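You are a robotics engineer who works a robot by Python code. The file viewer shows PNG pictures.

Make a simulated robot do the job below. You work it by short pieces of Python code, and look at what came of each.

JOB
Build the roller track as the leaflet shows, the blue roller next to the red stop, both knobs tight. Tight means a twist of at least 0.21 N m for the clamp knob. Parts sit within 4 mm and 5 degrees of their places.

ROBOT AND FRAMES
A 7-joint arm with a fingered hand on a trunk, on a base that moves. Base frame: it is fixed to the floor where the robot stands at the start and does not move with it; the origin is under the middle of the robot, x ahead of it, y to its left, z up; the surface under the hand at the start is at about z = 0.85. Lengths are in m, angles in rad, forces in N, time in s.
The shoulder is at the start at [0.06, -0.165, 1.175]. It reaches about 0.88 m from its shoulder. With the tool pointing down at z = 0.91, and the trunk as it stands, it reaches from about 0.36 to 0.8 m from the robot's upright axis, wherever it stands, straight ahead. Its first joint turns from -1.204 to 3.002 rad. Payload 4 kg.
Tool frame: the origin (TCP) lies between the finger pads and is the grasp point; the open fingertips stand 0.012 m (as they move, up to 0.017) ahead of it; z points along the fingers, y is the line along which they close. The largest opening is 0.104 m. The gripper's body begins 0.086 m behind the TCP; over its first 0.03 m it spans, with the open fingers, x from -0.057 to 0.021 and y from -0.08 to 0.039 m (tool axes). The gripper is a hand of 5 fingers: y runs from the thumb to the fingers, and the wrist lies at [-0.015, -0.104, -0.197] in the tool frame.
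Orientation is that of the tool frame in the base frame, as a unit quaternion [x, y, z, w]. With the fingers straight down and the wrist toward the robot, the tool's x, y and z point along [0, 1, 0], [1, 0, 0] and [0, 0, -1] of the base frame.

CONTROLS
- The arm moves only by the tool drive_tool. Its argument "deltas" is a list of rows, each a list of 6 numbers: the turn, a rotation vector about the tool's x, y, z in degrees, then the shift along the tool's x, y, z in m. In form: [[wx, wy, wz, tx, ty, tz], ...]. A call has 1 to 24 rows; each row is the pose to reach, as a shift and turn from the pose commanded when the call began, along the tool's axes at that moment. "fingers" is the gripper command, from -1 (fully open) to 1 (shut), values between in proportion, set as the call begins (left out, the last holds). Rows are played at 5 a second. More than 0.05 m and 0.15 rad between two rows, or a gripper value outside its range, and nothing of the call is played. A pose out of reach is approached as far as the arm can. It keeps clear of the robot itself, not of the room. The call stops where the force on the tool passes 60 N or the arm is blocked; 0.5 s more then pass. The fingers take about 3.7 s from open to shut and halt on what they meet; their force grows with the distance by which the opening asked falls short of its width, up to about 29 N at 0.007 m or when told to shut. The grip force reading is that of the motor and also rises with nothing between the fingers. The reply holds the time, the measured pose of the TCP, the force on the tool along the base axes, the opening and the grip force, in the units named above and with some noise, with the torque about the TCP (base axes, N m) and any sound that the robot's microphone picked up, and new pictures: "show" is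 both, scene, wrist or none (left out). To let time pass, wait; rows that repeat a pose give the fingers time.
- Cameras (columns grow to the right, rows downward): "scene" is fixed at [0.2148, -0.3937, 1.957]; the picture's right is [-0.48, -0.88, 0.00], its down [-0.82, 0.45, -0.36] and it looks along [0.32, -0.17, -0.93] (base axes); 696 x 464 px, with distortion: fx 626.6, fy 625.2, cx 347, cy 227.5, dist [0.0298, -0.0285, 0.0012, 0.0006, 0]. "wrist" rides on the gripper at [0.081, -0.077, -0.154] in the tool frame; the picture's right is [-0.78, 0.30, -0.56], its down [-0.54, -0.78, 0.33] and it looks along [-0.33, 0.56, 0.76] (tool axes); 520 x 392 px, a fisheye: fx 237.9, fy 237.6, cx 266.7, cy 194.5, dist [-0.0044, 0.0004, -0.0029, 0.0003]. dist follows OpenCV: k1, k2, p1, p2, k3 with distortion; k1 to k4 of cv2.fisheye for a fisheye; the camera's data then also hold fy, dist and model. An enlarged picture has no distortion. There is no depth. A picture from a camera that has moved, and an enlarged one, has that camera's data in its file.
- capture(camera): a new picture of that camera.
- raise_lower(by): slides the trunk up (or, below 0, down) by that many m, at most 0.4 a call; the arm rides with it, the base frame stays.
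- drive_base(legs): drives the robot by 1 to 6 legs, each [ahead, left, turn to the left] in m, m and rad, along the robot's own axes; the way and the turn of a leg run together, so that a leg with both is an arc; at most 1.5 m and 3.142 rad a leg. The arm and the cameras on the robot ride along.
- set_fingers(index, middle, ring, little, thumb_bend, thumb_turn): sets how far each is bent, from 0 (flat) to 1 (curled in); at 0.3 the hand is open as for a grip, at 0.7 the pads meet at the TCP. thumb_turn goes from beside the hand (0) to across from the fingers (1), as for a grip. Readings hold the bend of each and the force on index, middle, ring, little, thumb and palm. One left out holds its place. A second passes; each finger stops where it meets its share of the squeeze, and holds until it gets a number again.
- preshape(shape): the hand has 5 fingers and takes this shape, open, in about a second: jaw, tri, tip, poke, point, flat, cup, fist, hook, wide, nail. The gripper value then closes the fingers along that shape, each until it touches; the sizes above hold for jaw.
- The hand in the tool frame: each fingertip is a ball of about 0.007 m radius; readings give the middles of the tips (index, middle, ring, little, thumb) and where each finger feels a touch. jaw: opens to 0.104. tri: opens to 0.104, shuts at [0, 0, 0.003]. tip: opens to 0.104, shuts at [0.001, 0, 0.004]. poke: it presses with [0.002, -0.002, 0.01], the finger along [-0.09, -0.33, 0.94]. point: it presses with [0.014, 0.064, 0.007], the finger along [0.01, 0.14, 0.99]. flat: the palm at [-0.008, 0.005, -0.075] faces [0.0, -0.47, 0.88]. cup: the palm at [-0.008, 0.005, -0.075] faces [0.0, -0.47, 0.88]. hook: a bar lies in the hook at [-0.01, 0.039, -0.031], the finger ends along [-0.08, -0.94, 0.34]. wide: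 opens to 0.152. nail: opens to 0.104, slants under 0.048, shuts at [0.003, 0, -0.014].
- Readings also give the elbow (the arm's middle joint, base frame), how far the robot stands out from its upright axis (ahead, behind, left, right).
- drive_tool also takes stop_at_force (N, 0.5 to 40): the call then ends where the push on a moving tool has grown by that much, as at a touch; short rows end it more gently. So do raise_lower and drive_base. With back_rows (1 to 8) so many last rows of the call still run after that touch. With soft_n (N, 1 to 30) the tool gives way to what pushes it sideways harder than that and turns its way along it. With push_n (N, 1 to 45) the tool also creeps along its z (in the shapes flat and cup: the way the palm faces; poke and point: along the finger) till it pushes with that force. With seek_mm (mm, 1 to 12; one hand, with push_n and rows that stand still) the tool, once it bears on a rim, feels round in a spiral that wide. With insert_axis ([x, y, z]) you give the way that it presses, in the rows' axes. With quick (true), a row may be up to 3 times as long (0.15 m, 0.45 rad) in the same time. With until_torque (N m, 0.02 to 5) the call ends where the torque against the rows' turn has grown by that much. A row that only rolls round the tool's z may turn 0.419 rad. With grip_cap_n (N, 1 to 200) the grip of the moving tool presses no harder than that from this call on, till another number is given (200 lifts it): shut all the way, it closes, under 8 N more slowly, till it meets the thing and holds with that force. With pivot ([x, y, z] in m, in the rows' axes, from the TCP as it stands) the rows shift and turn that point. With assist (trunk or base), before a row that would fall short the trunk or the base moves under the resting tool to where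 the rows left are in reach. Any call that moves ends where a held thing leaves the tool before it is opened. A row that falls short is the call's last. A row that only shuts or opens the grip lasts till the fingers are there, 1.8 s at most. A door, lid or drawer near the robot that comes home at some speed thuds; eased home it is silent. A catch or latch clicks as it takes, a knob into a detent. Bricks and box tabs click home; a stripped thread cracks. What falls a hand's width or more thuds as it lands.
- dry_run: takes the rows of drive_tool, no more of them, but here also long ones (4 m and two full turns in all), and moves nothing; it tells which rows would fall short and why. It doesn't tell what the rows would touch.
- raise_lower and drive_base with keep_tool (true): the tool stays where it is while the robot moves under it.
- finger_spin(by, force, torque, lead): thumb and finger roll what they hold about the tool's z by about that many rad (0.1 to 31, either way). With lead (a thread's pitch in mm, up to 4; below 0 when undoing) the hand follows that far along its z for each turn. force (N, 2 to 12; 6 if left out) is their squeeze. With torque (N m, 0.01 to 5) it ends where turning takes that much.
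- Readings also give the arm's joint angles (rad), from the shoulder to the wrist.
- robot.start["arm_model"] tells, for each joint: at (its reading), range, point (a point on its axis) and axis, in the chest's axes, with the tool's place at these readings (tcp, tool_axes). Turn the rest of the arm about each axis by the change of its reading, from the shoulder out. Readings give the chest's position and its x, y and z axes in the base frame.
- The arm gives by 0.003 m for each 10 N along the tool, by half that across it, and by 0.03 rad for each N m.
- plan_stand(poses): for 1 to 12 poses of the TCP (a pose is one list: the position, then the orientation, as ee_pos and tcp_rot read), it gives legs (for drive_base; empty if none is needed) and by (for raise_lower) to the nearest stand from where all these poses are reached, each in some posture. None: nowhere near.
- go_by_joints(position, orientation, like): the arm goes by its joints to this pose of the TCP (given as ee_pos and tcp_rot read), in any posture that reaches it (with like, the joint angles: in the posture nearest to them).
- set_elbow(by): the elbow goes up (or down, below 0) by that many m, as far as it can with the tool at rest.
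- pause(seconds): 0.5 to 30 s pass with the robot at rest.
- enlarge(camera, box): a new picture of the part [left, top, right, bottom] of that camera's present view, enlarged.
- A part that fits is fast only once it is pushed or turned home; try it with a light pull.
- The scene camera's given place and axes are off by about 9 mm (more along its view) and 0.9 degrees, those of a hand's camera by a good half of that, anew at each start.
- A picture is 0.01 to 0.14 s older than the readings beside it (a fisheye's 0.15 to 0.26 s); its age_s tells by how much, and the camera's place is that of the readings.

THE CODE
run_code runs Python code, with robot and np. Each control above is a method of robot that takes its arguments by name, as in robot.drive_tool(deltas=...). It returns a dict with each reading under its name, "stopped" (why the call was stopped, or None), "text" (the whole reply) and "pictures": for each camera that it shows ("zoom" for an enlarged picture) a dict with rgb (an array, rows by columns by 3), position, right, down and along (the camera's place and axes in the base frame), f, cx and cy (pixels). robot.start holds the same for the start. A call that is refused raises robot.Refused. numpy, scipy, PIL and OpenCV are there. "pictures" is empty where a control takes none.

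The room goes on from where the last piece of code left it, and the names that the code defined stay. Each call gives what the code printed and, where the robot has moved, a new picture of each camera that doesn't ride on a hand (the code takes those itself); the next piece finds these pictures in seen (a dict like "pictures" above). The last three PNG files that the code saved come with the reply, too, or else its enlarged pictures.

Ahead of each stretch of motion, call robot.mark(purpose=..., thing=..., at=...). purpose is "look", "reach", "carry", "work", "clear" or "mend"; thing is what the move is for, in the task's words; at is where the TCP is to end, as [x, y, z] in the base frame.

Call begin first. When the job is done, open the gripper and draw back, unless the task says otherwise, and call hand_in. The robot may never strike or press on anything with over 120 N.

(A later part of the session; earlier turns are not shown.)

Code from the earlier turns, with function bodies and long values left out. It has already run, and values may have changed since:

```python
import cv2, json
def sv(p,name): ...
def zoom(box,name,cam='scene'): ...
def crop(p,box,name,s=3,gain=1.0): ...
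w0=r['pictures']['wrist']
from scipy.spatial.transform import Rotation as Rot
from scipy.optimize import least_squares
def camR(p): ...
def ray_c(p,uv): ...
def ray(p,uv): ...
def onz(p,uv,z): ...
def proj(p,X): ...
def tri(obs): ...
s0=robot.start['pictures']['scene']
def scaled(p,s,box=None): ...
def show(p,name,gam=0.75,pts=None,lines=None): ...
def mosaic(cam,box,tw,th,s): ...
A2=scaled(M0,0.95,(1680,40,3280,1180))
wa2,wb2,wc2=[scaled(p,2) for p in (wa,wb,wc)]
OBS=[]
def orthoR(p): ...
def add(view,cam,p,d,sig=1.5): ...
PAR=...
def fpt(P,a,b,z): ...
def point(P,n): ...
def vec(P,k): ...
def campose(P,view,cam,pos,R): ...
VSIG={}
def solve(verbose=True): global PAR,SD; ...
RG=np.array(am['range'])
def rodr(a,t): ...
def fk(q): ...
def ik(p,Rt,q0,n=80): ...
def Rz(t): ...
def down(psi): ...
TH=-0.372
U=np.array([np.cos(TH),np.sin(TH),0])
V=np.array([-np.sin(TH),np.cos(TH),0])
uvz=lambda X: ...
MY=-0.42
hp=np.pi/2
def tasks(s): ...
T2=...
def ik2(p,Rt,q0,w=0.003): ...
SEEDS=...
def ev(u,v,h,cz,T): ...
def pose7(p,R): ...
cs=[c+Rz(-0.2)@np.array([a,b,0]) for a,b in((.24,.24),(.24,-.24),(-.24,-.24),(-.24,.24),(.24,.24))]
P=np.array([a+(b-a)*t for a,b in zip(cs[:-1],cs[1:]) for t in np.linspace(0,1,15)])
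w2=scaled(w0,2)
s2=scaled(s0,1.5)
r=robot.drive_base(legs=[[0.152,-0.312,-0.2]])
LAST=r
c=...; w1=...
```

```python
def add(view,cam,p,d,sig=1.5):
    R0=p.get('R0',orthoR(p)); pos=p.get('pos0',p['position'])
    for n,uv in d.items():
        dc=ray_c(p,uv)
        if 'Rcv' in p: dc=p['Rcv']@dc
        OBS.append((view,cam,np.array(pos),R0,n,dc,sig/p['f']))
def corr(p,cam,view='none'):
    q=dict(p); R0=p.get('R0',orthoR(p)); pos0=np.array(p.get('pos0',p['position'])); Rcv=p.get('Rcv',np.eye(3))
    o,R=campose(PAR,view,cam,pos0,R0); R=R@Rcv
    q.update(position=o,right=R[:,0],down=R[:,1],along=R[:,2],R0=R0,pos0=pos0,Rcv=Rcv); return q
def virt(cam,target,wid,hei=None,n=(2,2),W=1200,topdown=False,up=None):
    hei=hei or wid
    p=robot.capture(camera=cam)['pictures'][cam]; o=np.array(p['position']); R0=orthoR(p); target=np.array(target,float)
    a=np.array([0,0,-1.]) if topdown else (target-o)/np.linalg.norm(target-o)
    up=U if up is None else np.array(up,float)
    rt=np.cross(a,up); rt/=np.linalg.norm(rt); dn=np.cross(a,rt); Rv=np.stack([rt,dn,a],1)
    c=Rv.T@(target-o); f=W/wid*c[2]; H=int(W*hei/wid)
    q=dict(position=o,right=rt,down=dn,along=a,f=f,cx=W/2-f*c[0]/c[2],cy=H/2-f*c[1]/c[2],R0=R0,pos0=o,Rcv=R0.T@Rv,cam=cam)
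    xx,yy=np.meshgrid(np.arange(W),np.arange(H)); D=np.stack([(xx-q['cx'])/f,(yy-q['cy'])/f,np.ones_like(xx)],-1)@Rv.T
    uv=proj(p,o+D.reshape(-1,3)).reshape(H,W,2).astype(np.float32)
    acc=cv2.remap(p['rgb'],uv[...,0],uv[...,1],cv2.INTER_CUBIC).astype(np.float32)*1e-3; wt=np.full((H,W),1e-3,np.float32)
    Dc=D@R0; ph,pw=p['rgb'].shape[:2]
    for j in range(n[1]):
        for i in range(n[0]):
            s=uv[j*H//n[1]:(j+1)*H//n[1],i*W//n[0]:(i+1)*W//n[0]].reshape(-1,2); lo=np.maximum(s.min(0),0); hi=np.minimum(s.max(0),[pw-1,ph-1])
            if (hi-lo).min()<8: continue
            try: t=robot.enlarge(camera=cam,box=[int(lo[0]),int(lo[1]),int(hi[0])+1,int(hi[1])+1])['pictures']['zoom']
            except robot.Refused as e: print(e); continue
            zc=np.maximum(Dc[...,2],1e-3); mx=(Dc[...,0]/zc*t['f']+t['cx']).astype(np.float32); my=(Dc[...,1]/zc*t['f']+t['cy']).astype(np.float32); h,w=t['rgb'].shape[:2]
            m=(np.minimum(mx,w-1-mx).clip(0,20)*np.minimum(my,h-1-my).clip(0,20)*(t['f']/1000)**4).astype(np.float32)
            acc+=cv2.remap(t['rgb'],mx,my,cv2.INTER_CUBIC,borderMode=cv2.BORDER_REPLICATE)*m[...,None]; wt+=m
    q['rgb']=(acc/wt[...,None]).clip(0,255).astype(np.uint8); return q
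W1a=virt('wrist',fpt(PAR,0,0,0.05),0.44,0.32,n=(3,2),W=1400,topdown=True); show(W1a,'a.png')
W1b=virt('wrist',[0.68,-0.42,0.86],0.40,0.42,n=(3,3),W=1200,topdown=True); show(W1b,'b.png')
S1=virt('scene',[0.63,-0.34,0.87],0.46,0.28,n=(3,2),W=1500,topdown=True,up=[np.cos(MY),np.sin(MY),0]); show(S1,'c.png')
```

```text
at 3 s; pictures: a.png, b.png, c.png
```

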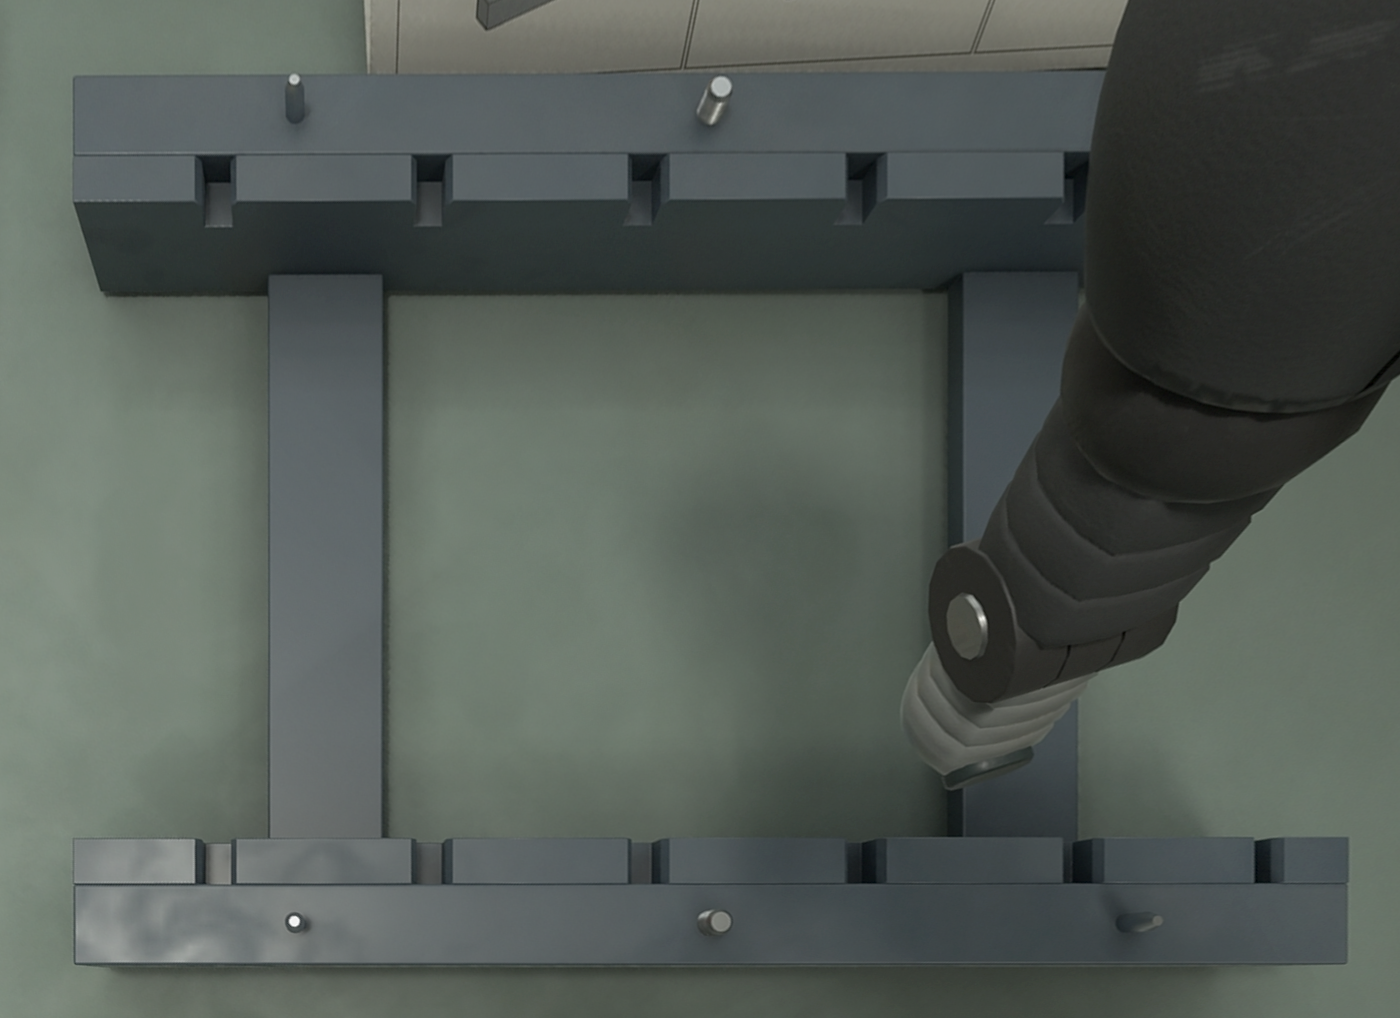

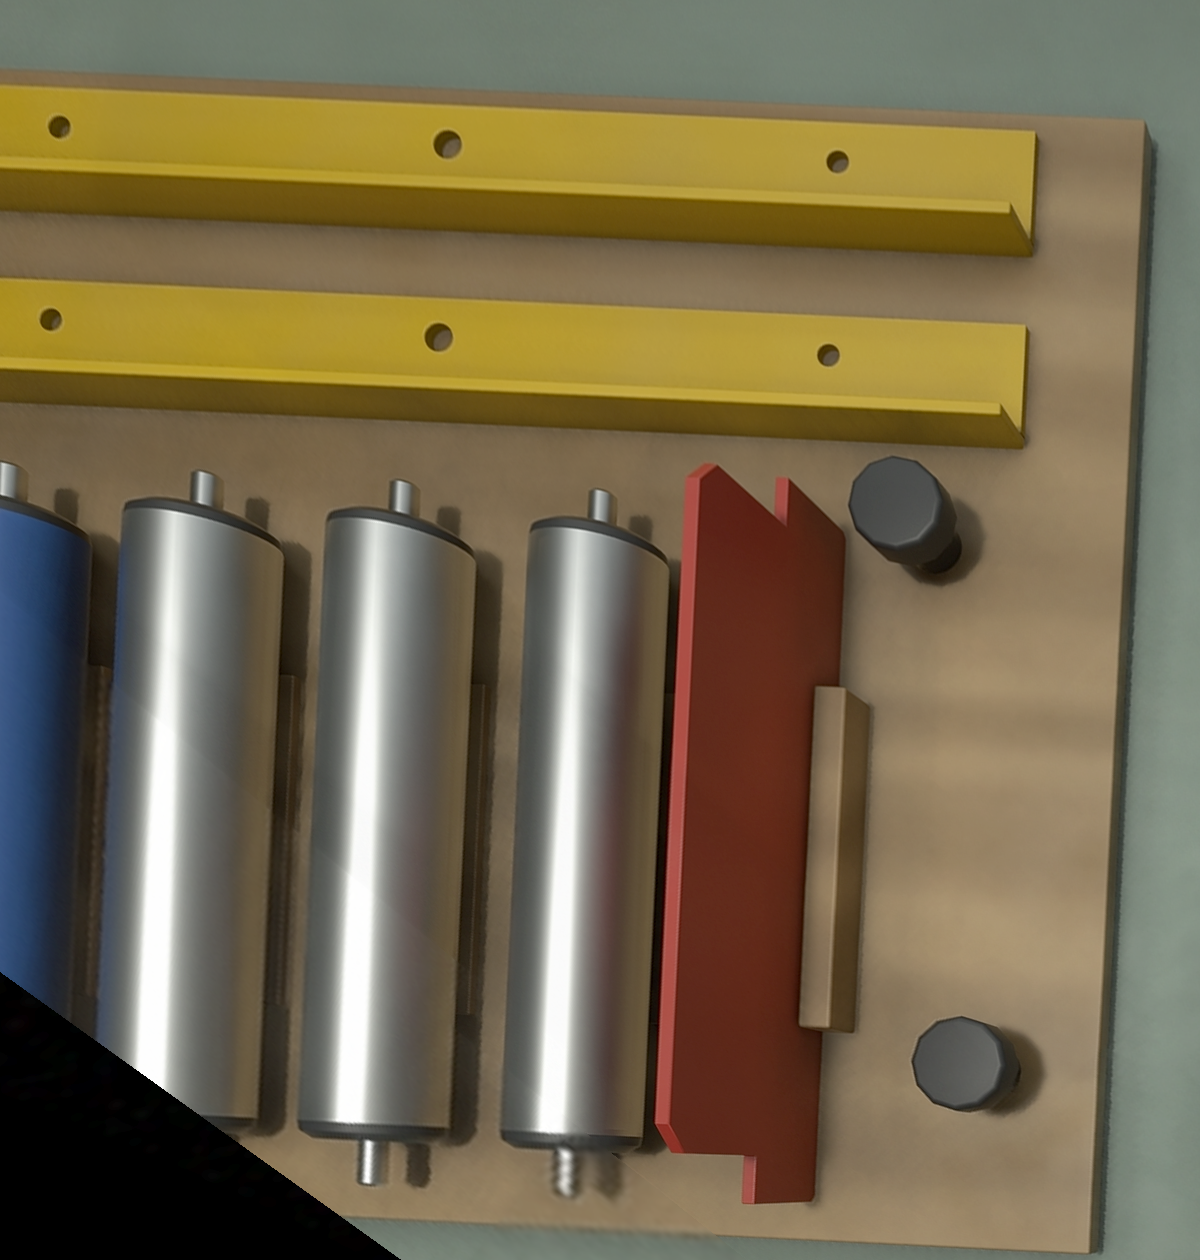

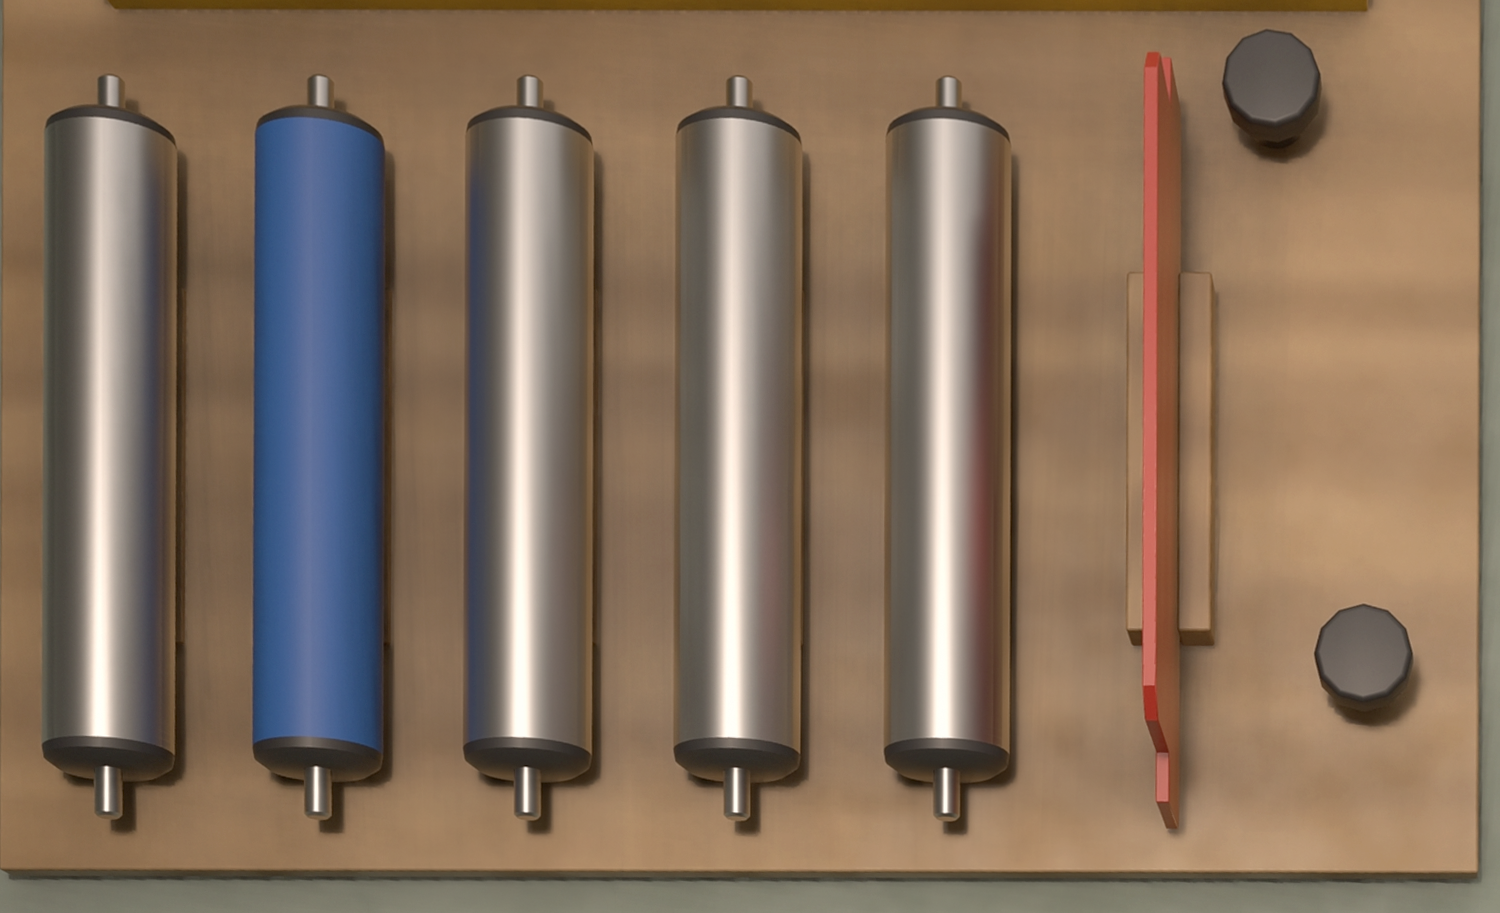

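```python
add('w1','wrist',W1a,{'F_ol':(74,76),'F_ml':(73.5,155),'F_il':(74,202),'F_ilb':(103,292),'N_il':(73,839),'N_ml':(74,884),'N_ol':(74.5,964),'N_ir':(1348,837),'N_mr':(1347,883),'N_or':(1347,962),
 'F_pl':(294.5,79),'F_s':(721.5,86.5),'N_pl':(294,921),'N_s':(720.5,922),'N_pr':(1157,920)})
add('w1','wrist',W1b,{'h_Bl':(59,127),'h_Bc':(447.5,144),'h_Br':(837.5,161.5),'h_Al':(50.5,319.5),'h_Ac':(438.5,337),'h_Ar':(828.5,355),'m_tr':(1144,121),'m_br':(1090,1252),'h_Bor':(1035,131),'h_Aor':(1026,325),'e_Br':(1009,213),'e_Ar':(999,414),'m_Br':(1032,257),'m_Ar':(1023,448),
 'k_1':(961,1063),'k_2':(894,501),'x_Tnt':(668,1124),'x_Tft':(699,477),'x_Tne':(755,1203),'x_Tfe':(789,477),'m_Tnb':(813,1202),'a_4n':(368,1185),'a_5f':(602,492),'a_4f':(404,483),'a_3f':(207,474)})
add('s0','scene',S1,{'x_Tnt':(1155,685),'x_Tft':(1157,66),'x_Tne':(1168,801),'x_Tfe':(1171,57),'m_Tnb':(1178,828),'a_4n':(737,818),'a_5n':(946.5,818.5),'a_1f':(111,79),'a_2f':(320.5,79),'a_3f':(530,79),'a_4f':(739,79.5),'a_5f':(948,80)})
add('w0','wrist',wb2,{'x_Tnt':(501,634),'x_Tne':(334,729),'m_Tnb':(268,745)},2.5)
VSIG['w0']=([0.003,0.003,0.0005],[0.0015,0.0015,0.005])
solve(); print('w0',vec(PAR,'w0.t'),vec(PAR,'w0.r'))
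def fab(X):
    c,s=np.cos(PAR['fyaw']),np.sin(PAR['fyaw']); d=np.array(X)-[PAR['fx'],PAR['fy'],PAR['Z0']]; return np.array([d[0]*s-d[1]*c,d[0]*c+d[1]*s,d[2]])
q=corr(W1a,'wrist','w1'); zt=PAR['Z0']+PAR['H']
for x in (195,237,411,453,628,669,845,887,1063,1104,1254,1283): print(x,fab(onz(q,(x,860),zt)),end='; ')
print(); print('notch floor',fab(tri([(q,(204,227)),(corr(A2,'scene','s0'),(177,290))])[0]),fab(tri([(q,(233,227)),(corr(A2,'scene','s0'),(203,288))])[0]))
def onb(p,uv,b):
    o,d=ray(p,uv); a=fab(o); dd=fab(o+d)-a; return a+dd*(b-a[1])/dd[1]
qa=corr(A2,'scene','s0')
print('slot',[onb(qa,uv,PAR['Wi']) for uv in((1137,206),(1150,204),(1160,154),(1186,152),(1163,162),(1178,161))])
print('notch',[onb(q,uv,PAR['Wi']) for uv in((204,227),(233,227),(414,226),(442,226))])
for n in sorted({o[4] for o in OBS if o[4][0] in 'axk' or 'T' in o[4]}): print(n,point(PAR,n))
```

```text
rms 0.5422626730814344 bad []
fx=0.4903(0.0046), fy=-0.7993(0.0045), fyaw=-0.3747(0.0051), L=0.1974(0.0015), Wo=0.1381(0.0011), Wm=0.1133(0.0009), Wi=0.0991(0.0008), H=0.0527(0.0008), Z0=0.8574(0.0067), Pa=0.1286(0.0010), Pb=0.1259(0.0010), Hp=0.0156(0.0005), Hs=0.0112(0.0006), z_m=0.8650(0.0067), z_h=0.8689(0.0067), z_k=0.8943(0.0065), z_a=0.8838(0.0066), z_e=0.8872(0.0066), scene.t0=0.0008(0.0039), scene.r0=0.0046(0.0028), scene.t1=0.0017(0.0040), scene.r1=-0.0014(0.0029), scene.t2=0.0038(0.0065), scene.r2=0.0029(0.0049), wrist.t0=-0.0003(0.0034), wrist.r0=-0.0004(0.0032), wrist.t1=-0.0008(0.0034), wrist.r1=-0.0051(0.0026), wrist.t2=-0.0006(0.0057), wrist.r2=0.0059(0.0040)
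w0 [-0.0018  0.0004 -0.0001] [0.0007 0.0006 0.0002]
195 [-0.1598 -0.1059  0.0527]; 237 [-0.1467 -0.1059  0.0527]; 411 [-0.0926 -0.106   0.0527]; 453 [-0.0795 -0.106   0.0527]; 628 [-0.0252 -0.1061  0.0527]; 669 [-0.0125 -0.1061  0.0527]; 845 [ 0.0421 -0.1061  0.0527]; 887 [ 0.0551 -0.1061  0.0527]; 1063 [ 0.1095 -0.1062  0.0527]; 1104 [ 0.1221 -0.1062  0.0527]; 1254 [ 0.1684 -0.1063  0.0527]; 1283 [ 0.1774 -0.1063  0.0527]; 
notch floor [-0.1577  0.0978  0.0412] [-0.1487  0.099   0.0386]
slot [array([0.1716, 0.0991, 0.016 ]), array([0.176 , 0.0991, 0.0164]), array([0.168 , 0.0991, 0.0539]), array([0.177 , 0.0991, 0.0531]), array([0.1709, 0.0991, 0.0476]), array([0.1762, 0.0991, 0.0471])]
notch [array([-0.158 ,  0.0991,  0.0387]), array([-0.1487,  0.0991,  0.0387]), array([-0.0905,  0.0991,  0.0388]), array([-0.0815,  0.0991,  0.0387])]
a_1f [ 0.8128 -0.213   0.8838]
a_1n [ 0.6104 -0.1213  0.8838]
a_2f [ 0.7868 -0.2708  0.8838]
a_2n [ 0.5846 -0.1793  0.8838]
a_3f [ 0.7607 -0.3286  0.8838]
a_3n [ 0.558  -0.2371  0.8838]
a_4f [ 0.7347 -0.3862  0.8838]
a_4n [ 0.5311 -0.294   0.8838]
a_5f [ 0.7086 -0.4438  0.8838]
a_5n [ 0.5052 -0.3517  0.8838]
k_1 [ 0.4959 -0.4869  0.8943]
k_2 [ 0.6644 -0.5318  0.8943]
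m_Tnb [ 0.478  -0.4148  0.865 ]
x_Tfe [ 0.6794 -0.5062  0.9014]
x_Tft [ 0.6589 -0.4967  0.9459]
x_Tne [ 0.4779 -0.4147  0.9002]
x_Tnt [ 0.4982 -0.424   0.9458]
at 3 s; pictures: none, as the robot has not moved
```

```python
from scipy.spatial.transform import Slerp
def meas(r=None):
    r=r or LAST; return np.array(r['ee_pos']),Rot.from_quat(r['tcp_rot']).as_matrix()
for rr,w in((robot.start,w0),(LAST,w1)):
    p,R=meas(rr); print(R.T@(w['position']-p),(R.T@camR(w)).T.ravel())
CMD=list(meas())
def gapv(g): return float(np.clip(1-2*g/0.104,-1,1))
def rows_of(poses,base=None):
    p0,R0=base or CMD
    return [[float(x) for x in np.r_[np.degrees(Rot.from_matrix(R0.T@R).as_rotvec()),R0.T@(p-p0)]] for p,R in poses]
def path(way,vmax=0.045,wmax=0.135,acc=0.014,blend=0.04,start=None,vend=0.0):
    # way: list of (p,R); corners are rounded; speed eases in and out
    W=[start or tuple(CMD)]+[(np.array(p,float),R) for p,R in way]; P=[];Q=[]; k=vmax/wmax
    for (p0,R0),(p1,R1) in zip(W[:-1],W[1:]):
        rv=Rot.from_matrix(R1@R0.T).as_rotvec(); n=max(2,int(max(np.linalg.norm(p1-p0),k*np.linalg.norm(rv))/0.0005))
        t=np.arange(n)/n; P+=list(p0+np.outer(t,p1-p0)); Q+=list((Rot.from_rotvec(np.outer(t,rv))*Rot.from_matrix(R0)).as_quat())
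    P.append(W[-1][0]); Q.append(Rot.from_matrix(W[-1][1]).as_quat()); P=np.array(P); Q=np.array(Q)
    for i in range(1,len(Q)):
        if Q[i]@Q[i-1]<0: Q[i]*=-1
    X=np.c_[P,Q]; N=len(X); h=int(blend/0.0005); C=np.vstack([np.zeros(7),np.cumsum(X,0)]); i=np.arange(N); hh=np.minimum(h,np.minimum(i,N-1-i))
    X=(C[i+hh+1]-C[i-hh])/(2*hh+1)[:,None]; RR=Rot.from_quat(X[:,3:])
    ds=np.maximum(np.linalg.norm(np.diff(X[:,:3],axis=0),axis=1),k*(RR[1:]*RR[:-1].inv()).magnitude())+1e-12; S=np.r_[0,np.cumsum(ds)]
    for n in range(1,200):
        j=np.arange(n); v=np.minimum(vmax,np.minimum((j+0.7)*acc,vend+(n-j-0.4)*acc))
        if v.sum()>=S[-1]: break
    s=np.cumsum(v)/v.sum()*S[-1]; Y=np.stack([np.interp(s,S,X[:,c]) for c in range(7)],1)
    return [(y[:3],Rot.from_quat(y[3:]).as_matrix()) for y in Y]
def brief(r):
    p,R=meas(r); print('t',r['time'],'pos',p,'cmd-meas',CMD[0]-p,Rot.from_matrix(CMD[1]@R.T).as_rotvec(),'F',r['force'],'M',r['moment'],'gap',r['finger_gap'],'gf',r['gripper_force'],'ff',r['finger forces'],'q',r['joint angles'],'STOP:',r['stopped'])
    known=('time','ee_pos','tcp_rot','force:','moment','finger_gap','gripper_force','shape','bend','finger forces','fingertips','joint angles','elbow','trunk travel','robot x','stands out','chest')
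    ex=[l for l in r['text'].split('\n') if not l.startswith(known)]
    if ex: print('   ',ex)
def play(poses,**kw):
    global LAST
    while poses:
        n=len(poses) if len(poses)<=24 else (len(poses)+1)//2 if len(poses)<=48 else 24
        ch,poses=poses[:n],poses[n:]
        r=robot.drive_tool(deltas=rows_of(ch),**kw); LAST=r
        if r['stopped']: CMD[:]=meas(r); brief(r); return r
        CMD[:]=ch[-1]
    brief(r); return r
def rollerpose(i):
    a,b=point(PAR,'a_%dn'%i),point(PAR,'a_%df'%i); d=point(PAR,'m_tl')+point(PAR,'m_tr')-point(PAR,'m_bl')-point(PAR,'m_br')
    return (a+b)/2,np.arctan2(d[1],d[0])
c,y=rollerpose(1); print(c,y)
ps=path([(c+[0,0,0.085],down(y+hp))]); print(len(ps))
print(robot.dry_run(deltas=rows_of(ps+[(c+[0,0,0.04],down(y+hp)),(c,down(y+hp))]))['text'])
```

```text
[ 0.081  -0.0748 -0.1548] [-0.7726  0.2987 -0.5602 -0.5389 -0.775   0.3301 -0.3356  0.5568  0.7597]
[ 0.0819 -0.0771 -0.1535] [-0.776   0.295  -0.5575 -0.5345 -0.7767  0.3331 -0.3348  0.5565  0.7604]
[ 0.7116 -0.1671  0.8838] -0.42393000600853187
18
would fall short: row 11, 12, 13, 14, 15, 16, 17, 18, 19, 20 (row 11: joint 1, 2 at its end (1 is at the shoulder); short by 0.013 m and 0.017 rad; another posture of the arm reaches the last pose; with assist the robot looks for a place from which the rows are in reach)
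fingertips at the last pose, as now bent (base frame): [[0.73, -0.113, 0.881], [0.746, -0.119, 0.88], [0.762, -0.126, 0.884], [0.775, -0.134, 0.903], [0.688, -0.222, 0.882]]
at 3 s; pictures: scene
```

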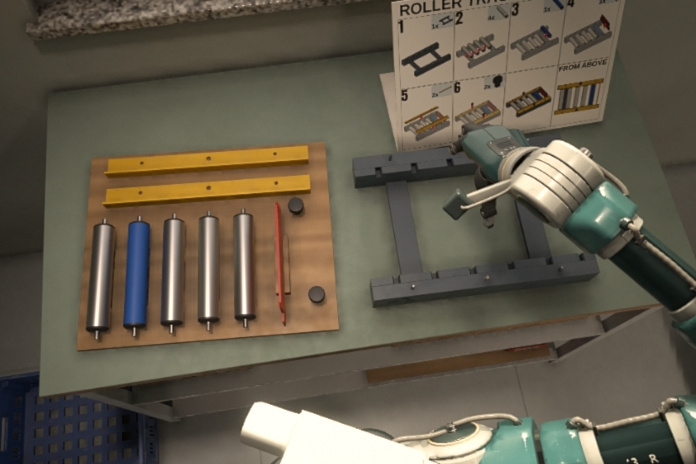

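```python
def chest(r=None):
    r=r or LAST; return np.array(r['chest position']),np.array(r['chest axes']).T
def ikw(p,R,q0):
    cp,cR=chest(); return ik2(cR.T@(np.array(p)-cp),cR.T@R,np.array(q0))
def fkw(q):
    cp,cR=chest(); x,R,ps,_=fk(q); return cp+cR@x,cR@R,cp+ps@cR.T
tgt=c+[0,0,0.10]; q1,e=ikw(tgt,down(y+hp),[1.3,-0.1,-1.5,1.,1.5,-0.9,-0.3]); print(q1,e)
q0=np.array(LAST['joint angles'])
for t in np.linspace(0,1,11):
    x,R,ps_=fkw(q0+(q1-q0)*t); print(round(t,1),uvz(x),uvz(R[:,2]),'elbow',uvz(ps_[3]))
print('leaflet top-left',uvz(tri([(w1,(621/2,157/2)),(s0,(390,-3))])[0]))
```

```text
[ 1.5315 -0.1081 -1.4877  1.0655  1.6278 -0.9942 -0.2216] 1.8512659758335243e-05
0.0 [ 0.6887 -0.5071  1.1672] [ 0.     -0.0045 -1.    ] elbow [ 0.3342 -0.7278  1.3168]
0.1 [ 0.7203 -0.5192  1.1442] [ 0.0003  0.1886 -0.9821] elbow [ 0.3546 -0.7487  1.2493]
0.2 [ 0.7543 -0.5087  1.1103] [-0.0242  0.3475 -0.9374] elbow [ 0.3885 -0.7511  1.1854]
0.3 [ 0.7883 -0.4712  1.0733] [-0.075   0.462  -0.8838] elbow [ 0.4332 -0.7352  1.1308]
0.4 [ 0.8172 -0.4075  1.0406] [-0.1461  0.525  -0.8385] elbow [ 0.4844 -0.7022  1.0902]
0.5 [ 0.8352 -0.3231  1.0166] [-0.2239  0.5333 -0.8158] elbow [ 0.5367 -0.6542  1.0664]
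0.6 [ 0.8376 -0.2268  1.0023] [-0.2884  0.4881 -0.8238] elbow [ 0.5845 -0.5943  1.0603]
0.7 [ 0.8232 -0.1288  0.995 ] [-0.3163  0.3963 -0.8619] elbow [ 0.6223 -0.5259  1.0708]
0.8 [ 0.7951 -0.0379  0.991 ] [-0.2853  0.2711 -0.9193] elbow [ 0.6457 -0.4529  1.0948]
0.9 [0.7595 0.0399 0.9873] [-0.1805  0.1313 -0.9748] elbow [ 0.6515 -0.3791  1.1277]
1.0 [0.7237 0.1029 0.9837] [ 0.      0.0001 -1.    ] elbow [ 0.6386 -0.308   1.1643]
leaflet top-left [ 1.0755 -0.4575  1.1073]
at 3 s; pictures: none, as the robot has not moved
```

```python
robot.mark(purpose='reach',thing='first steel roller',at=[float(x) for x in c+[0,0,0.003]])
P7=pose7(tgt,down(y+hp))
r=robot.go_by_joints(position=P7[:3],orientation=P7[3:],like=[float(x) for x in q1]); LAST=r; CMD[:]=[tgt,down(y+hp)]; print(r['text']); brief(r)
w2=robot.capture(camera='wrist')['pictures']['wrist']; p,R=meas(); print(R.T@(w2['position']-p),(R.T@camR(w2)).T.ravel())
show(scaled(w2,2),'a.png')
UM=np.array([np.cos(y),np.sin(y),0])
W2a=virt('wrist',[0.74,-0.24,0.87],0.32,0.42,n=(3,3),W=1000,topdown=True,up=UM); show(W2a,'b.png')
```

```text
time: 8.2
ee_pos: [0.7109, -0.1674, 0.9836]
tcp_rot: [0.209, 0.978, 0.002, -0.002]
force: [-0.2, -0.4, -0.1]
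moment: [-0.01, 0.0, -0.01]
finger_gap: 0.1035
gripper_force: 0.0
shape: jaw
bend: [0.3, 0.3, 0.3, 0.3, 0.3, 0.97]
finger forces: [0.1, 0.0, 0.1, 0.1, 0.0, 0.0]
fingertips: [[0.0059, 0.0586, 0.0031], [-0.0108, 0.0594, 0.0038], [-0.0277, 0.0599, 0.0007], [-0.0428, 0.0572, -0.0188], [0.0004, -0.0586, 0.0022]]
joint angles: [1.506, -0.11, -1.435, 1.08, 1.573, -1.03, -0.209]
elbow: [0.4814, -0.5234, 1.1557]
trunk travel left (down, up): [-0.67, 0.24]
robot x, y, heading: [0.1141, -0.3309, -0.212]
stands out: [0.612, 0.24, 0.359, 0.24]
chest position: [0.1235, -0.3342, 1.1732]
chest axes: [[0.9783, -0.2072, -0.0032], [0.2072, 0.9783, 0.0002], [0.0031, -0.0008, 1.0]]
t 8.2 pos [ 0.7109 -0.1674  0.9836] cmd-meas [0.0007 0.0003 0.0002] [-0.0048 -0.0031 -0.0029] F [-0.2, -0.4, -0.1] M [-0.01, 0.0, -0.01] gap 0.1035 gf 0.0 ff [0.1, 0.0, 0.1, 0.1, 0.0, 0.0] q [1.506, -0.11, -1.435, 1.08, 1.573, -1.03, -0.209] STOP: None
[ 0.0784 -0.0759 -0.1535] [-0.7755  0.2965 -0.5574 -0.5355 -0.7765  0.332  -0.3344  0.5559  0.761 ]
at 8 s; pictures: scene, a.png, b.png
```

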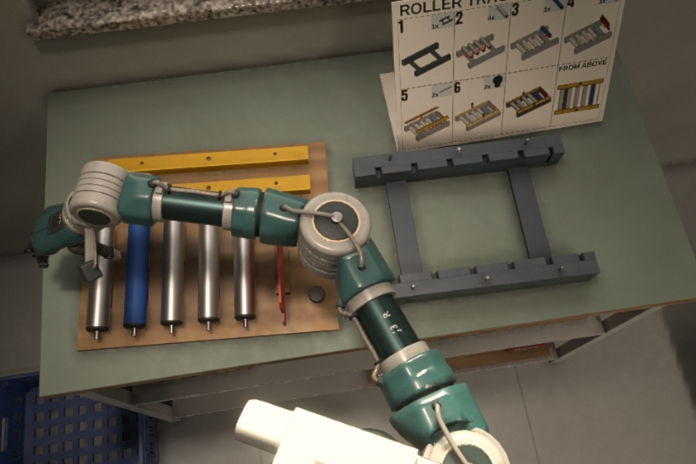

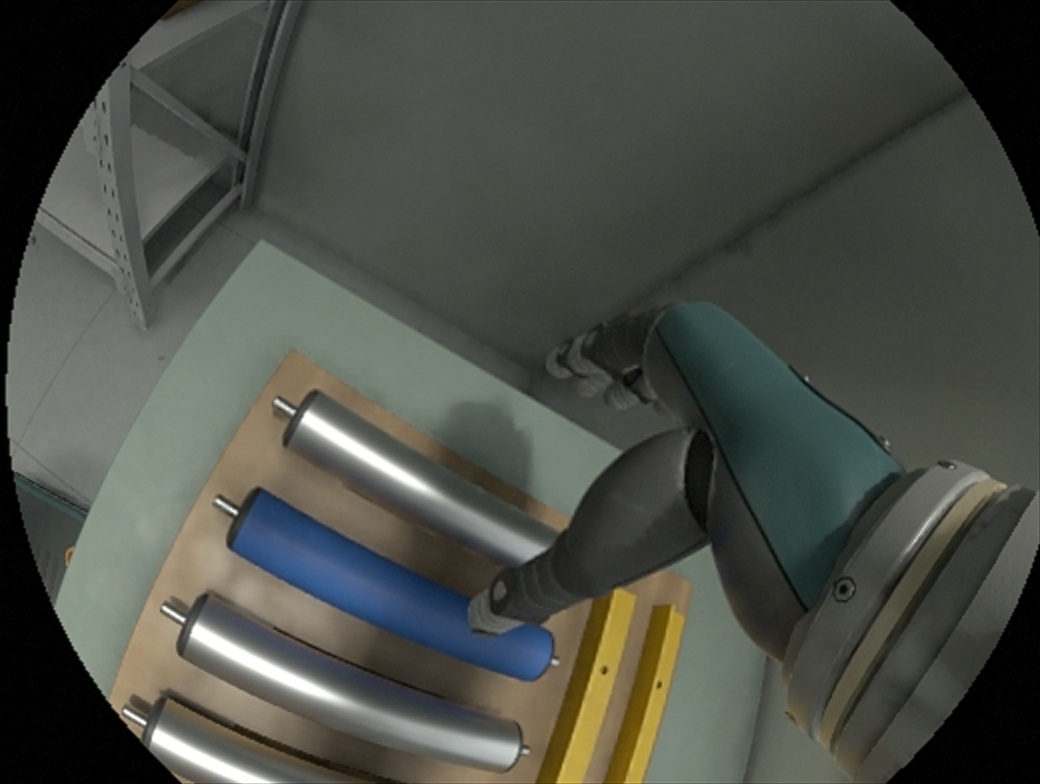

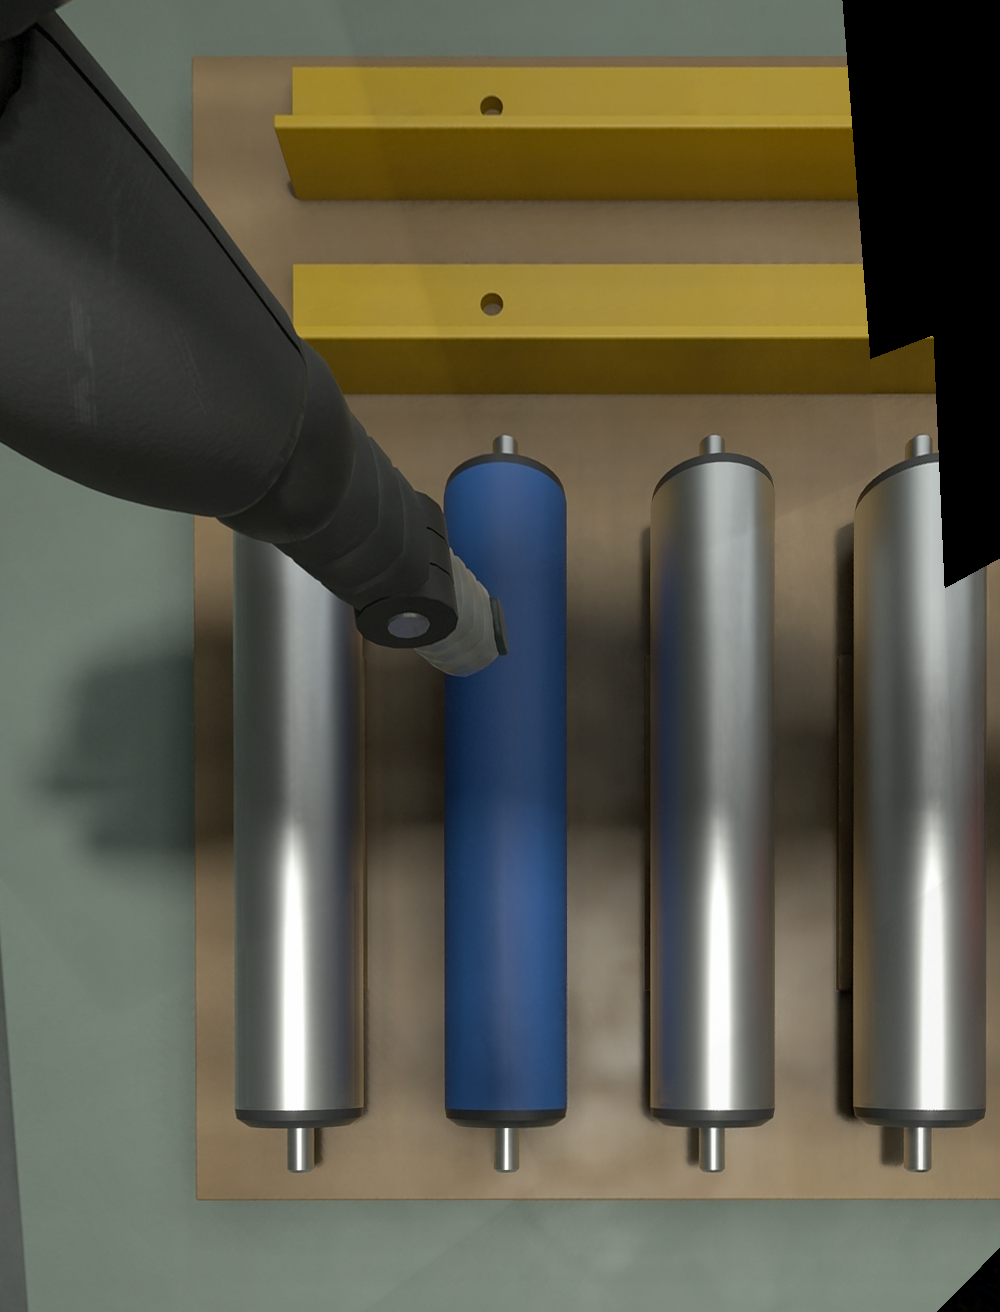

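```python
add('w2','wrist',W2a,{'m_tl':(192,56),'m_bl':(197,1199),'h_Bol':(293,67),'h_Aol':(293.5,264.5),'h_Bl':(491,106),'h_Al':(491.5,304),'e_Bl':(275,128),'m_Bl':(296,200),
 'a_1n':(301,1171),'a_2n':(506.5,1171),'a_3n':(712,1171),'a_4n':(918,1171),'a_2f':(505,442),'a_3f':(712,442),'a_4f':(919,442)})
solve()
for v in('w0','w1','w2'): print(v,vec(PAR,v+'.t'),vec(PAR,v+'.r'))
for i in range(1,6): print(rollerpose(i),SD['a_%dn.x'%i],SD['a_%dn.y'%i])
print(fkw(LAST['joint angles'])[0],meas()[0])
```

```text
rms 0.5511974373825423 bad []
fx=0.4919(0.0028), fy=-0.8004(0.0027), fyaw=-0.3745(0.0047), L=0.1996(0.0010), Wo=0.1396(0.0007), Wm=0.1146(0.0006), Wi=0.1002(0.0005), H=0.0533(0.0007), Z0=0.8516(0.0055), Pa=0.1301(0.0006), Pb=0.1272(0.0007), Hp=0.0158(0.0005), Hs=0.0113(0.0006), z_m=0.8588(0.0053), z_h=0.8631(0.0053), z_k=0.8888(0.0053), z_a=0.8783(0.0052), z_e=0.8814(0.0053), scene.t0=-0.0019(0.0024), scene.r0=0.0044(0.0026), scene.t1=0.0020(0.0028), scene.r1=-0.0010(0.0028), scene.t2=-0.0031(0.0047), scene.r2=0.0026(0.0045), wrist.t0=-0.0013(0.0027), wrist.r0=-0.0005(0.0030), wrist.t1=-0.0016(0.0023), wrist.r1=-0.0053(0.0023), wrist.t2=-0.0003(0.0039), wrist.r2=0.0052(0.0037)
w0 [-0.0022  0.0044 -0.0001] [ 0.001   0.0008 -0.0002]
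w1 [ 0.0001 -0.0001 -0.0001] [-0.0006 -0.0005 -0.0006]
w2 [-0.     -0.      0.0002] [ 0.     -0.0002  0.0004]
(array([ 0.7153, -0.1613,  0.8783]), np.float64(-0.42412372129484543)) 0.0020553613917365606 0.002042020867583649
(array([ 0.6891, -0.2197,  0.8783]), np.float64(-0.42412372129484543)) 0.0018495902456313086 0.0018420040293560533
(array([ 0.6626, -0.278 ,  0.8783]), np.float64(-0.42412372129484543)) 0.0016805922835367903 0.0016883687515693029
(array([ 0.636 , -0.3361,  0.8783]), np.float64(-0.42412372129484543)) 0.0015550398952717335 0.001581133832437823
(array([ 0.6096, -0.3944,  0.8783]), np.float64(-0.42412372129484543)) 0.001506336716787926 0.0015372343410302845
[ 0.7123 -0.1642  0.9828] [ 0.7109 -0.1674  0.9836]
at 8 s; pictures: none, as the robot has not moved
```

```python
c,y=rollerpose(1); Rg=down(y+hp)
G=c+Rg[:,0]*0.003+[0,0,0.006]
robot.mark(purpose='reach',thing='first steel roller',at=[float(x) for x in G])
r=play(path([(G+[0,0,0.036],Rg)],vmax=0.016,acc=0.008),fingers=gapv(0.05)); print(r['fingertips'],r['bend'])
w3=robot.capture(camera='wrist')['pictures']['wrist']; p,R=meas(); print(R.T@(w3['position']-p),(R.T@camR(w3)).T.ravel())
W3a=virt('wrist',[0.74,-0.22,0.87],0.28,0.42,n=(3,3),W=900,topdown=True,up=UM); show(W3a,'a.png')
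W3b=virt('wrist',p,0.13,0.11,n=(2,2),W=1200,up=[0,0,1])
def sph(q,X,rad,n=36):
    d=X-q['position']; d/=np.linalg.norm(d); a=np.cross(d,[0.1,0.2,1]); a/=np.linalg.norm(a); b=np.cross(d,a); t=np.linspace(0,2*np.pi,n)
    P=proj(q,X+rad*(np.outer(np.cos(t),a)+np.outer(np.sin(t),b))); return list(zip(P[:-1],P[1:]))
q=corr(W3b,'wrist'); show(q,'b.png',0.6,lines=sum([sph(q,p+R@np.array(t),0.007) for t in r['fingertips']],[]))
```

```text
t 9.9 pos [ 0.7124 -0.1586  0.9212] cmd-meas [ 0.0002 -0.0015 -0.0009] [-0.0052 -0.005  -0.0031] F [-0.7, -0.2, 0.6] M [0.0, -0.02, 0.0] gap 0.049 gf 0.1 ff [0.0, 0.0, 0.1, 0.0, 0.0, 0.0] q [1.426, -0.14, -1.532, 1.026, 1.567, -0.913, -0.246] STOP: None
    ["joints allow a turn about the tool's z of: [1.396, -0.524]"]
[[0.0058, 0.0328, 0.0038], [-0.0103, 0.0322, 0.0042], [-0.0264, 0.0328, 0.0001], [-0.0421, 0.0354, -0.0129], [0.0006, -0.0317, 0.0026]] [0.51, 0.51, 0.5, 0.51, 0.51, 1.0]
[ 0.0798 -0.076  -0.1532] [-0.7758  0.2968 -0.5569 -0.5353 -0.7767  0.3319 -0.334   0.5555  0.7614]
at 10 s; pictures: scene, a.png, b.png
```

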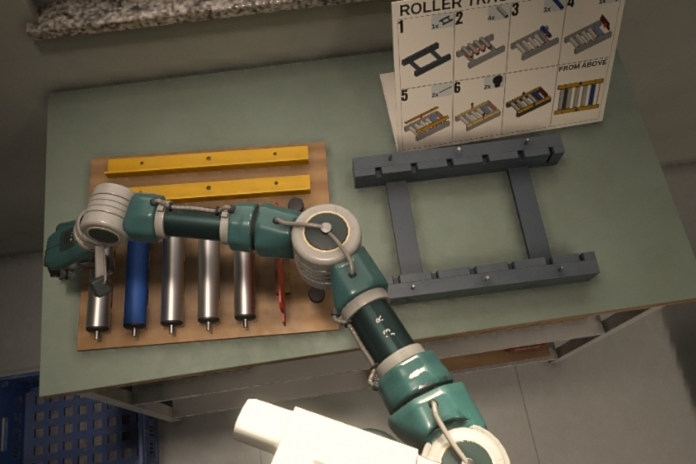

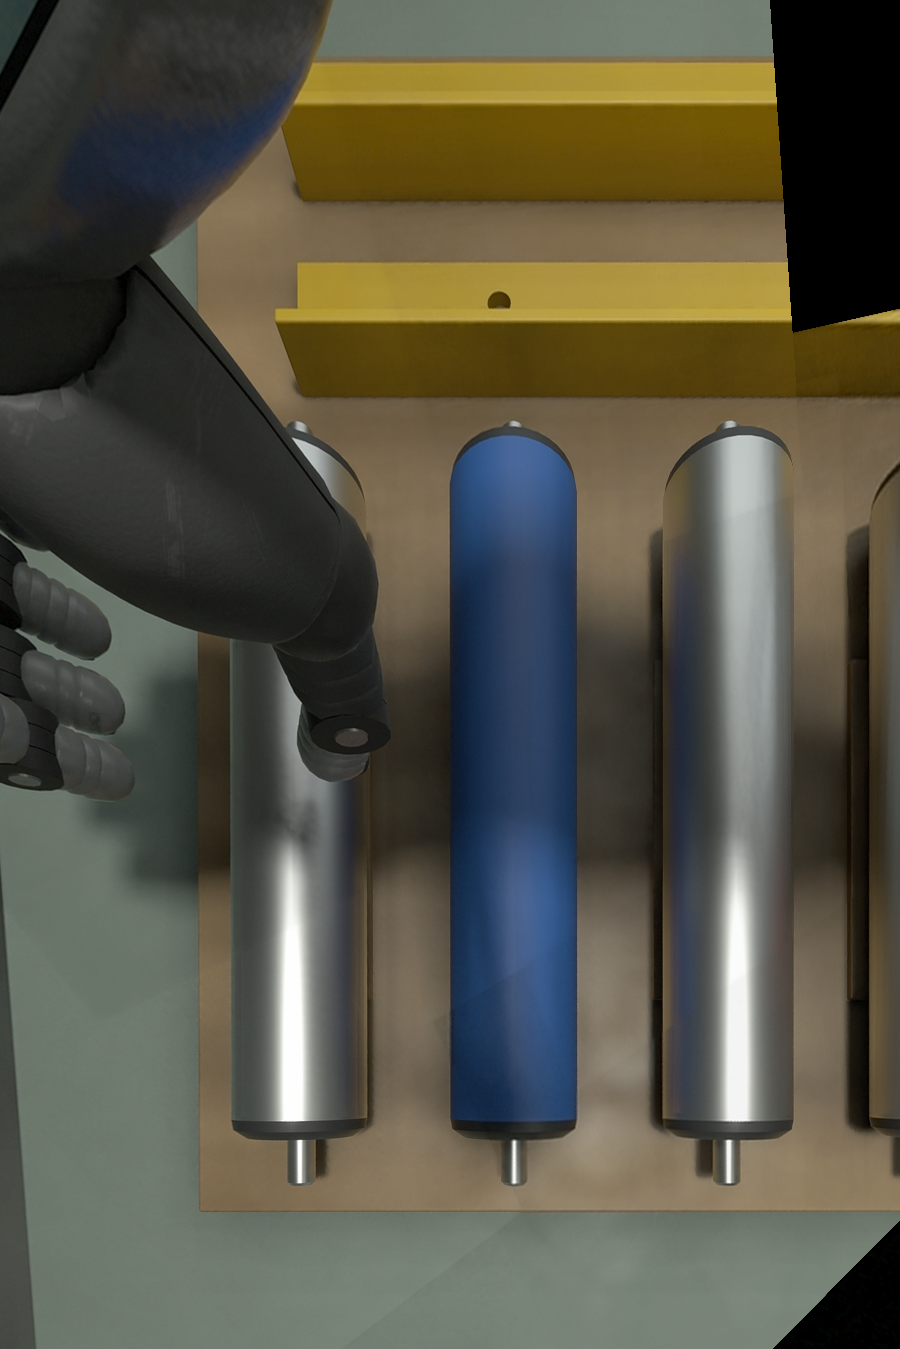

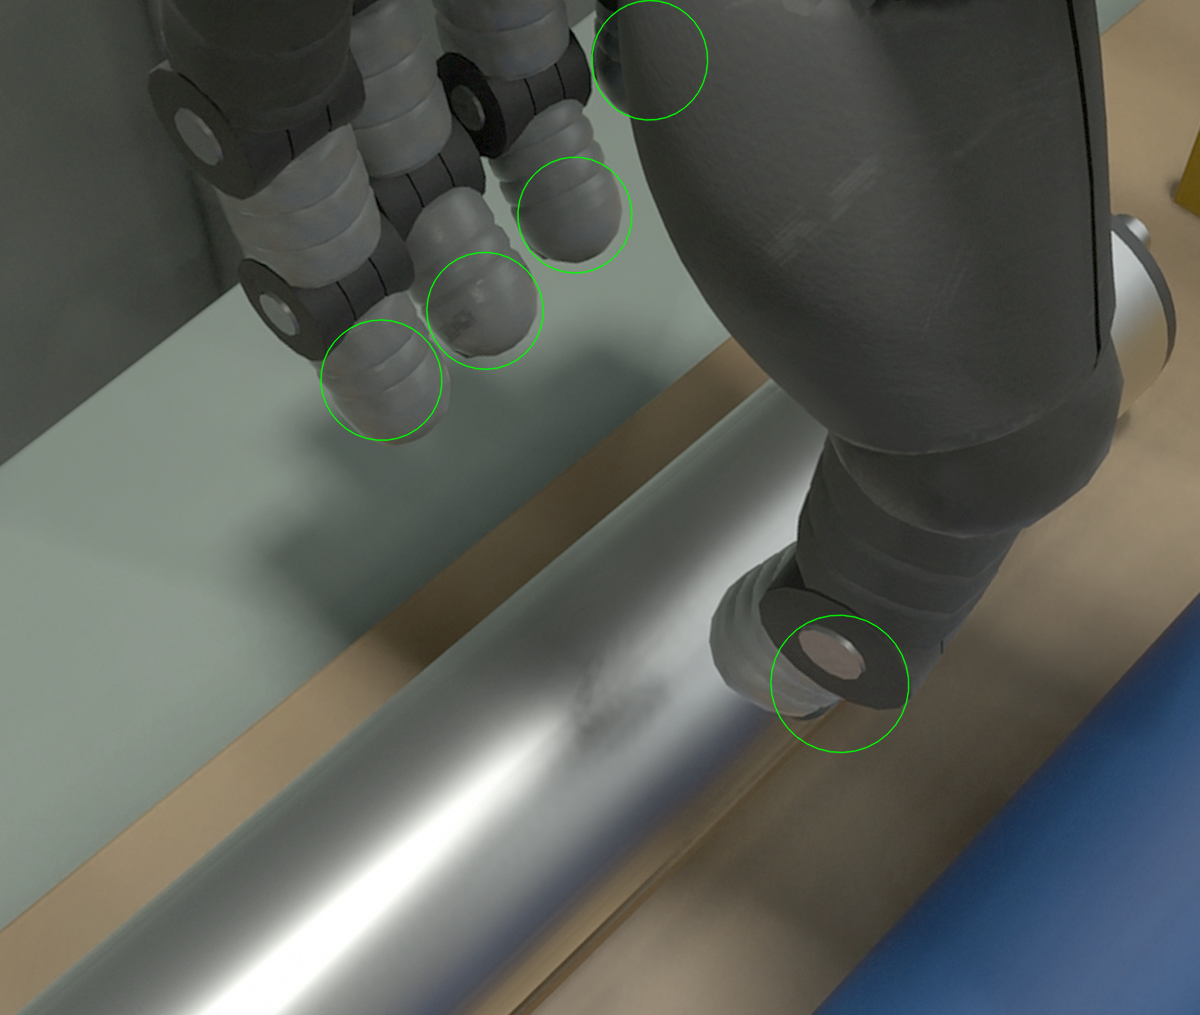

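```python
add('w3','wrist',W3a,{'m_bl':(200,1211),'h_Aol':(298,263),'h_Al':(499,303),'e_Al':(276,322),'m_Al':(300,396),'m_Bl':(300,199),'a_1n':(302,1184),'a_2n':(515,1184),'a_3n':(728,1184),'a_1f':(298,430),'a_2f':(512.5,430),'a_3f':(727,430)})
solve()
for v in('w0','w1','w2','w3'): print(v,vec(PAR,v+'.t'),vec(PAR,v+'.r'))
print(rollerpose(1))
q=corr(W3b,'wrist')
for nm,uv in (('thumb',(785,645)),('index',(390,386)),('middle',(483,302)),('ring',(570,210))):
    o,d=ray(q,uv); o=R.T@(o-p); d=R.T@d
    print(nm,[o+d*(z-o[2])/d[2] for z in(-0.004,0.003,0.01)])
W3c=virt('wrist',p,0.13,0.11,n=(2,2),W=1200,up=[0,0,1]); print(W3c['position'],W3b['position'])
q=corr(W3c,'wrist'); show(q,'b.png',0.6,lines=sum([sph(q,p+R@np.array(t),0.007) for t in LAST['fingertips']],[]))
S3=virt('scene',p+[0,0,0.03],0.2,0.16,n=(1,1),W=1000); q=corr(S3,'scene','s0'); show(q,'a.png',0.6,lines=sum([sph(q,p+R@np.array(t),0.007) for t in LAST['fingertips']],[]))
q=corr(W1a,'wrist'); pp=np.array([0.458,-0.728,1.1647]); RR=Rot.from_quat([0.776,0.63,0,-0.001]).as_matrix()
q=scaled(q,2,(800,500,1250,850)); show(q,'c.png',lines=sph(q,pp+RR@np.array([0.0004,-0.0586,0.0022]),0.007))
```

```text
rms 0.5431388133405471 bad []
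fx=0.4924(0.0027), fy=-0.8023(0.0024), fyaw=-0.3740(0.0047), L=0.2004(0.0008), Wo=0.1401(0.0006), Wm=0.1150(0.0005), Wi=0.1006(0.0005), H=0.0535(0.0007), Z0=0.8492(0.0052), Pa=0.1306(0.0005), Pb=0.1277(0.0006), Hp=0.0158(0.0005), Hs=0.0114(0.0006), z_m=0.8564(0.0050), z_h=0.8607(0.0049), z_k=0.8866(0.0050), z_a=0.8762(0.0049), z_e=0.8789(0.0050), scene.t0=-0.0011(0.0023), scene.r0=0.0044(0.0025), scene.t1=0.0018(0.0027), scene.r1=-0.0012(0.0028), scene.t2=-0.0049(0.0045), scene.r2=0.0022(0.0046), wrist.t0=-0.0006(0.0027), wrist.r0=-0.0001(0.0030), wrist.t1=-0.0010(0.0022), wrist.r1=-0.0055(0.0023), wrist.t2=0.0007(0.0038), wrist.r2=0.0049(0.0037)
w0 [-0.0029  0.0058 -0.0001] [ 0.001   0.0009 -0.0003]
w1 [ 0.0001 -0.0001 -0.0001] [-0.0006 -0.0004 -0.0006]
w2 [-0.0003  0.0003 -0.0001] [0.0008 0.0009 0.0005]
w3 [ 0.0003 -0.0003  0.0002] [-0.0006 -0.0012 -0.    ]
(array([ 0.7163, -0.1607,  0.8762]), np.float64(-0.4237751248366863))
thumb [array([ 0.0036, -0.0267, -0.004 ]), array([-0.0001, -0.0244,  0.003 ]), array([-0.0037, -0.0221,  0.01  ])]
index [array([ 0.0086,  0.0261, -0.004 ]), array([0.0052, 0.0308, 0.003 ]), array([0.0019, 0.0356, 0.01  ])]
middle [array([-0.0071,  0.0277, -0.004 ]), array([-0.0112,  0.0325,  0.003 ]), array([-0.0153,  0.0374,  0.01  ])]
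ring [array([-0.0244,  0.0309, -0.004 ]), array([-0.0294,  0.0359,  0.003 ]), array([-0.0343,  0.0409,  0.01  ])]
[ 0.6093 -0.1962  1.0747] [ 0.6093 -0.1962  1.0747]
at 10 s; pictures: b.png, a.png, c.png
```

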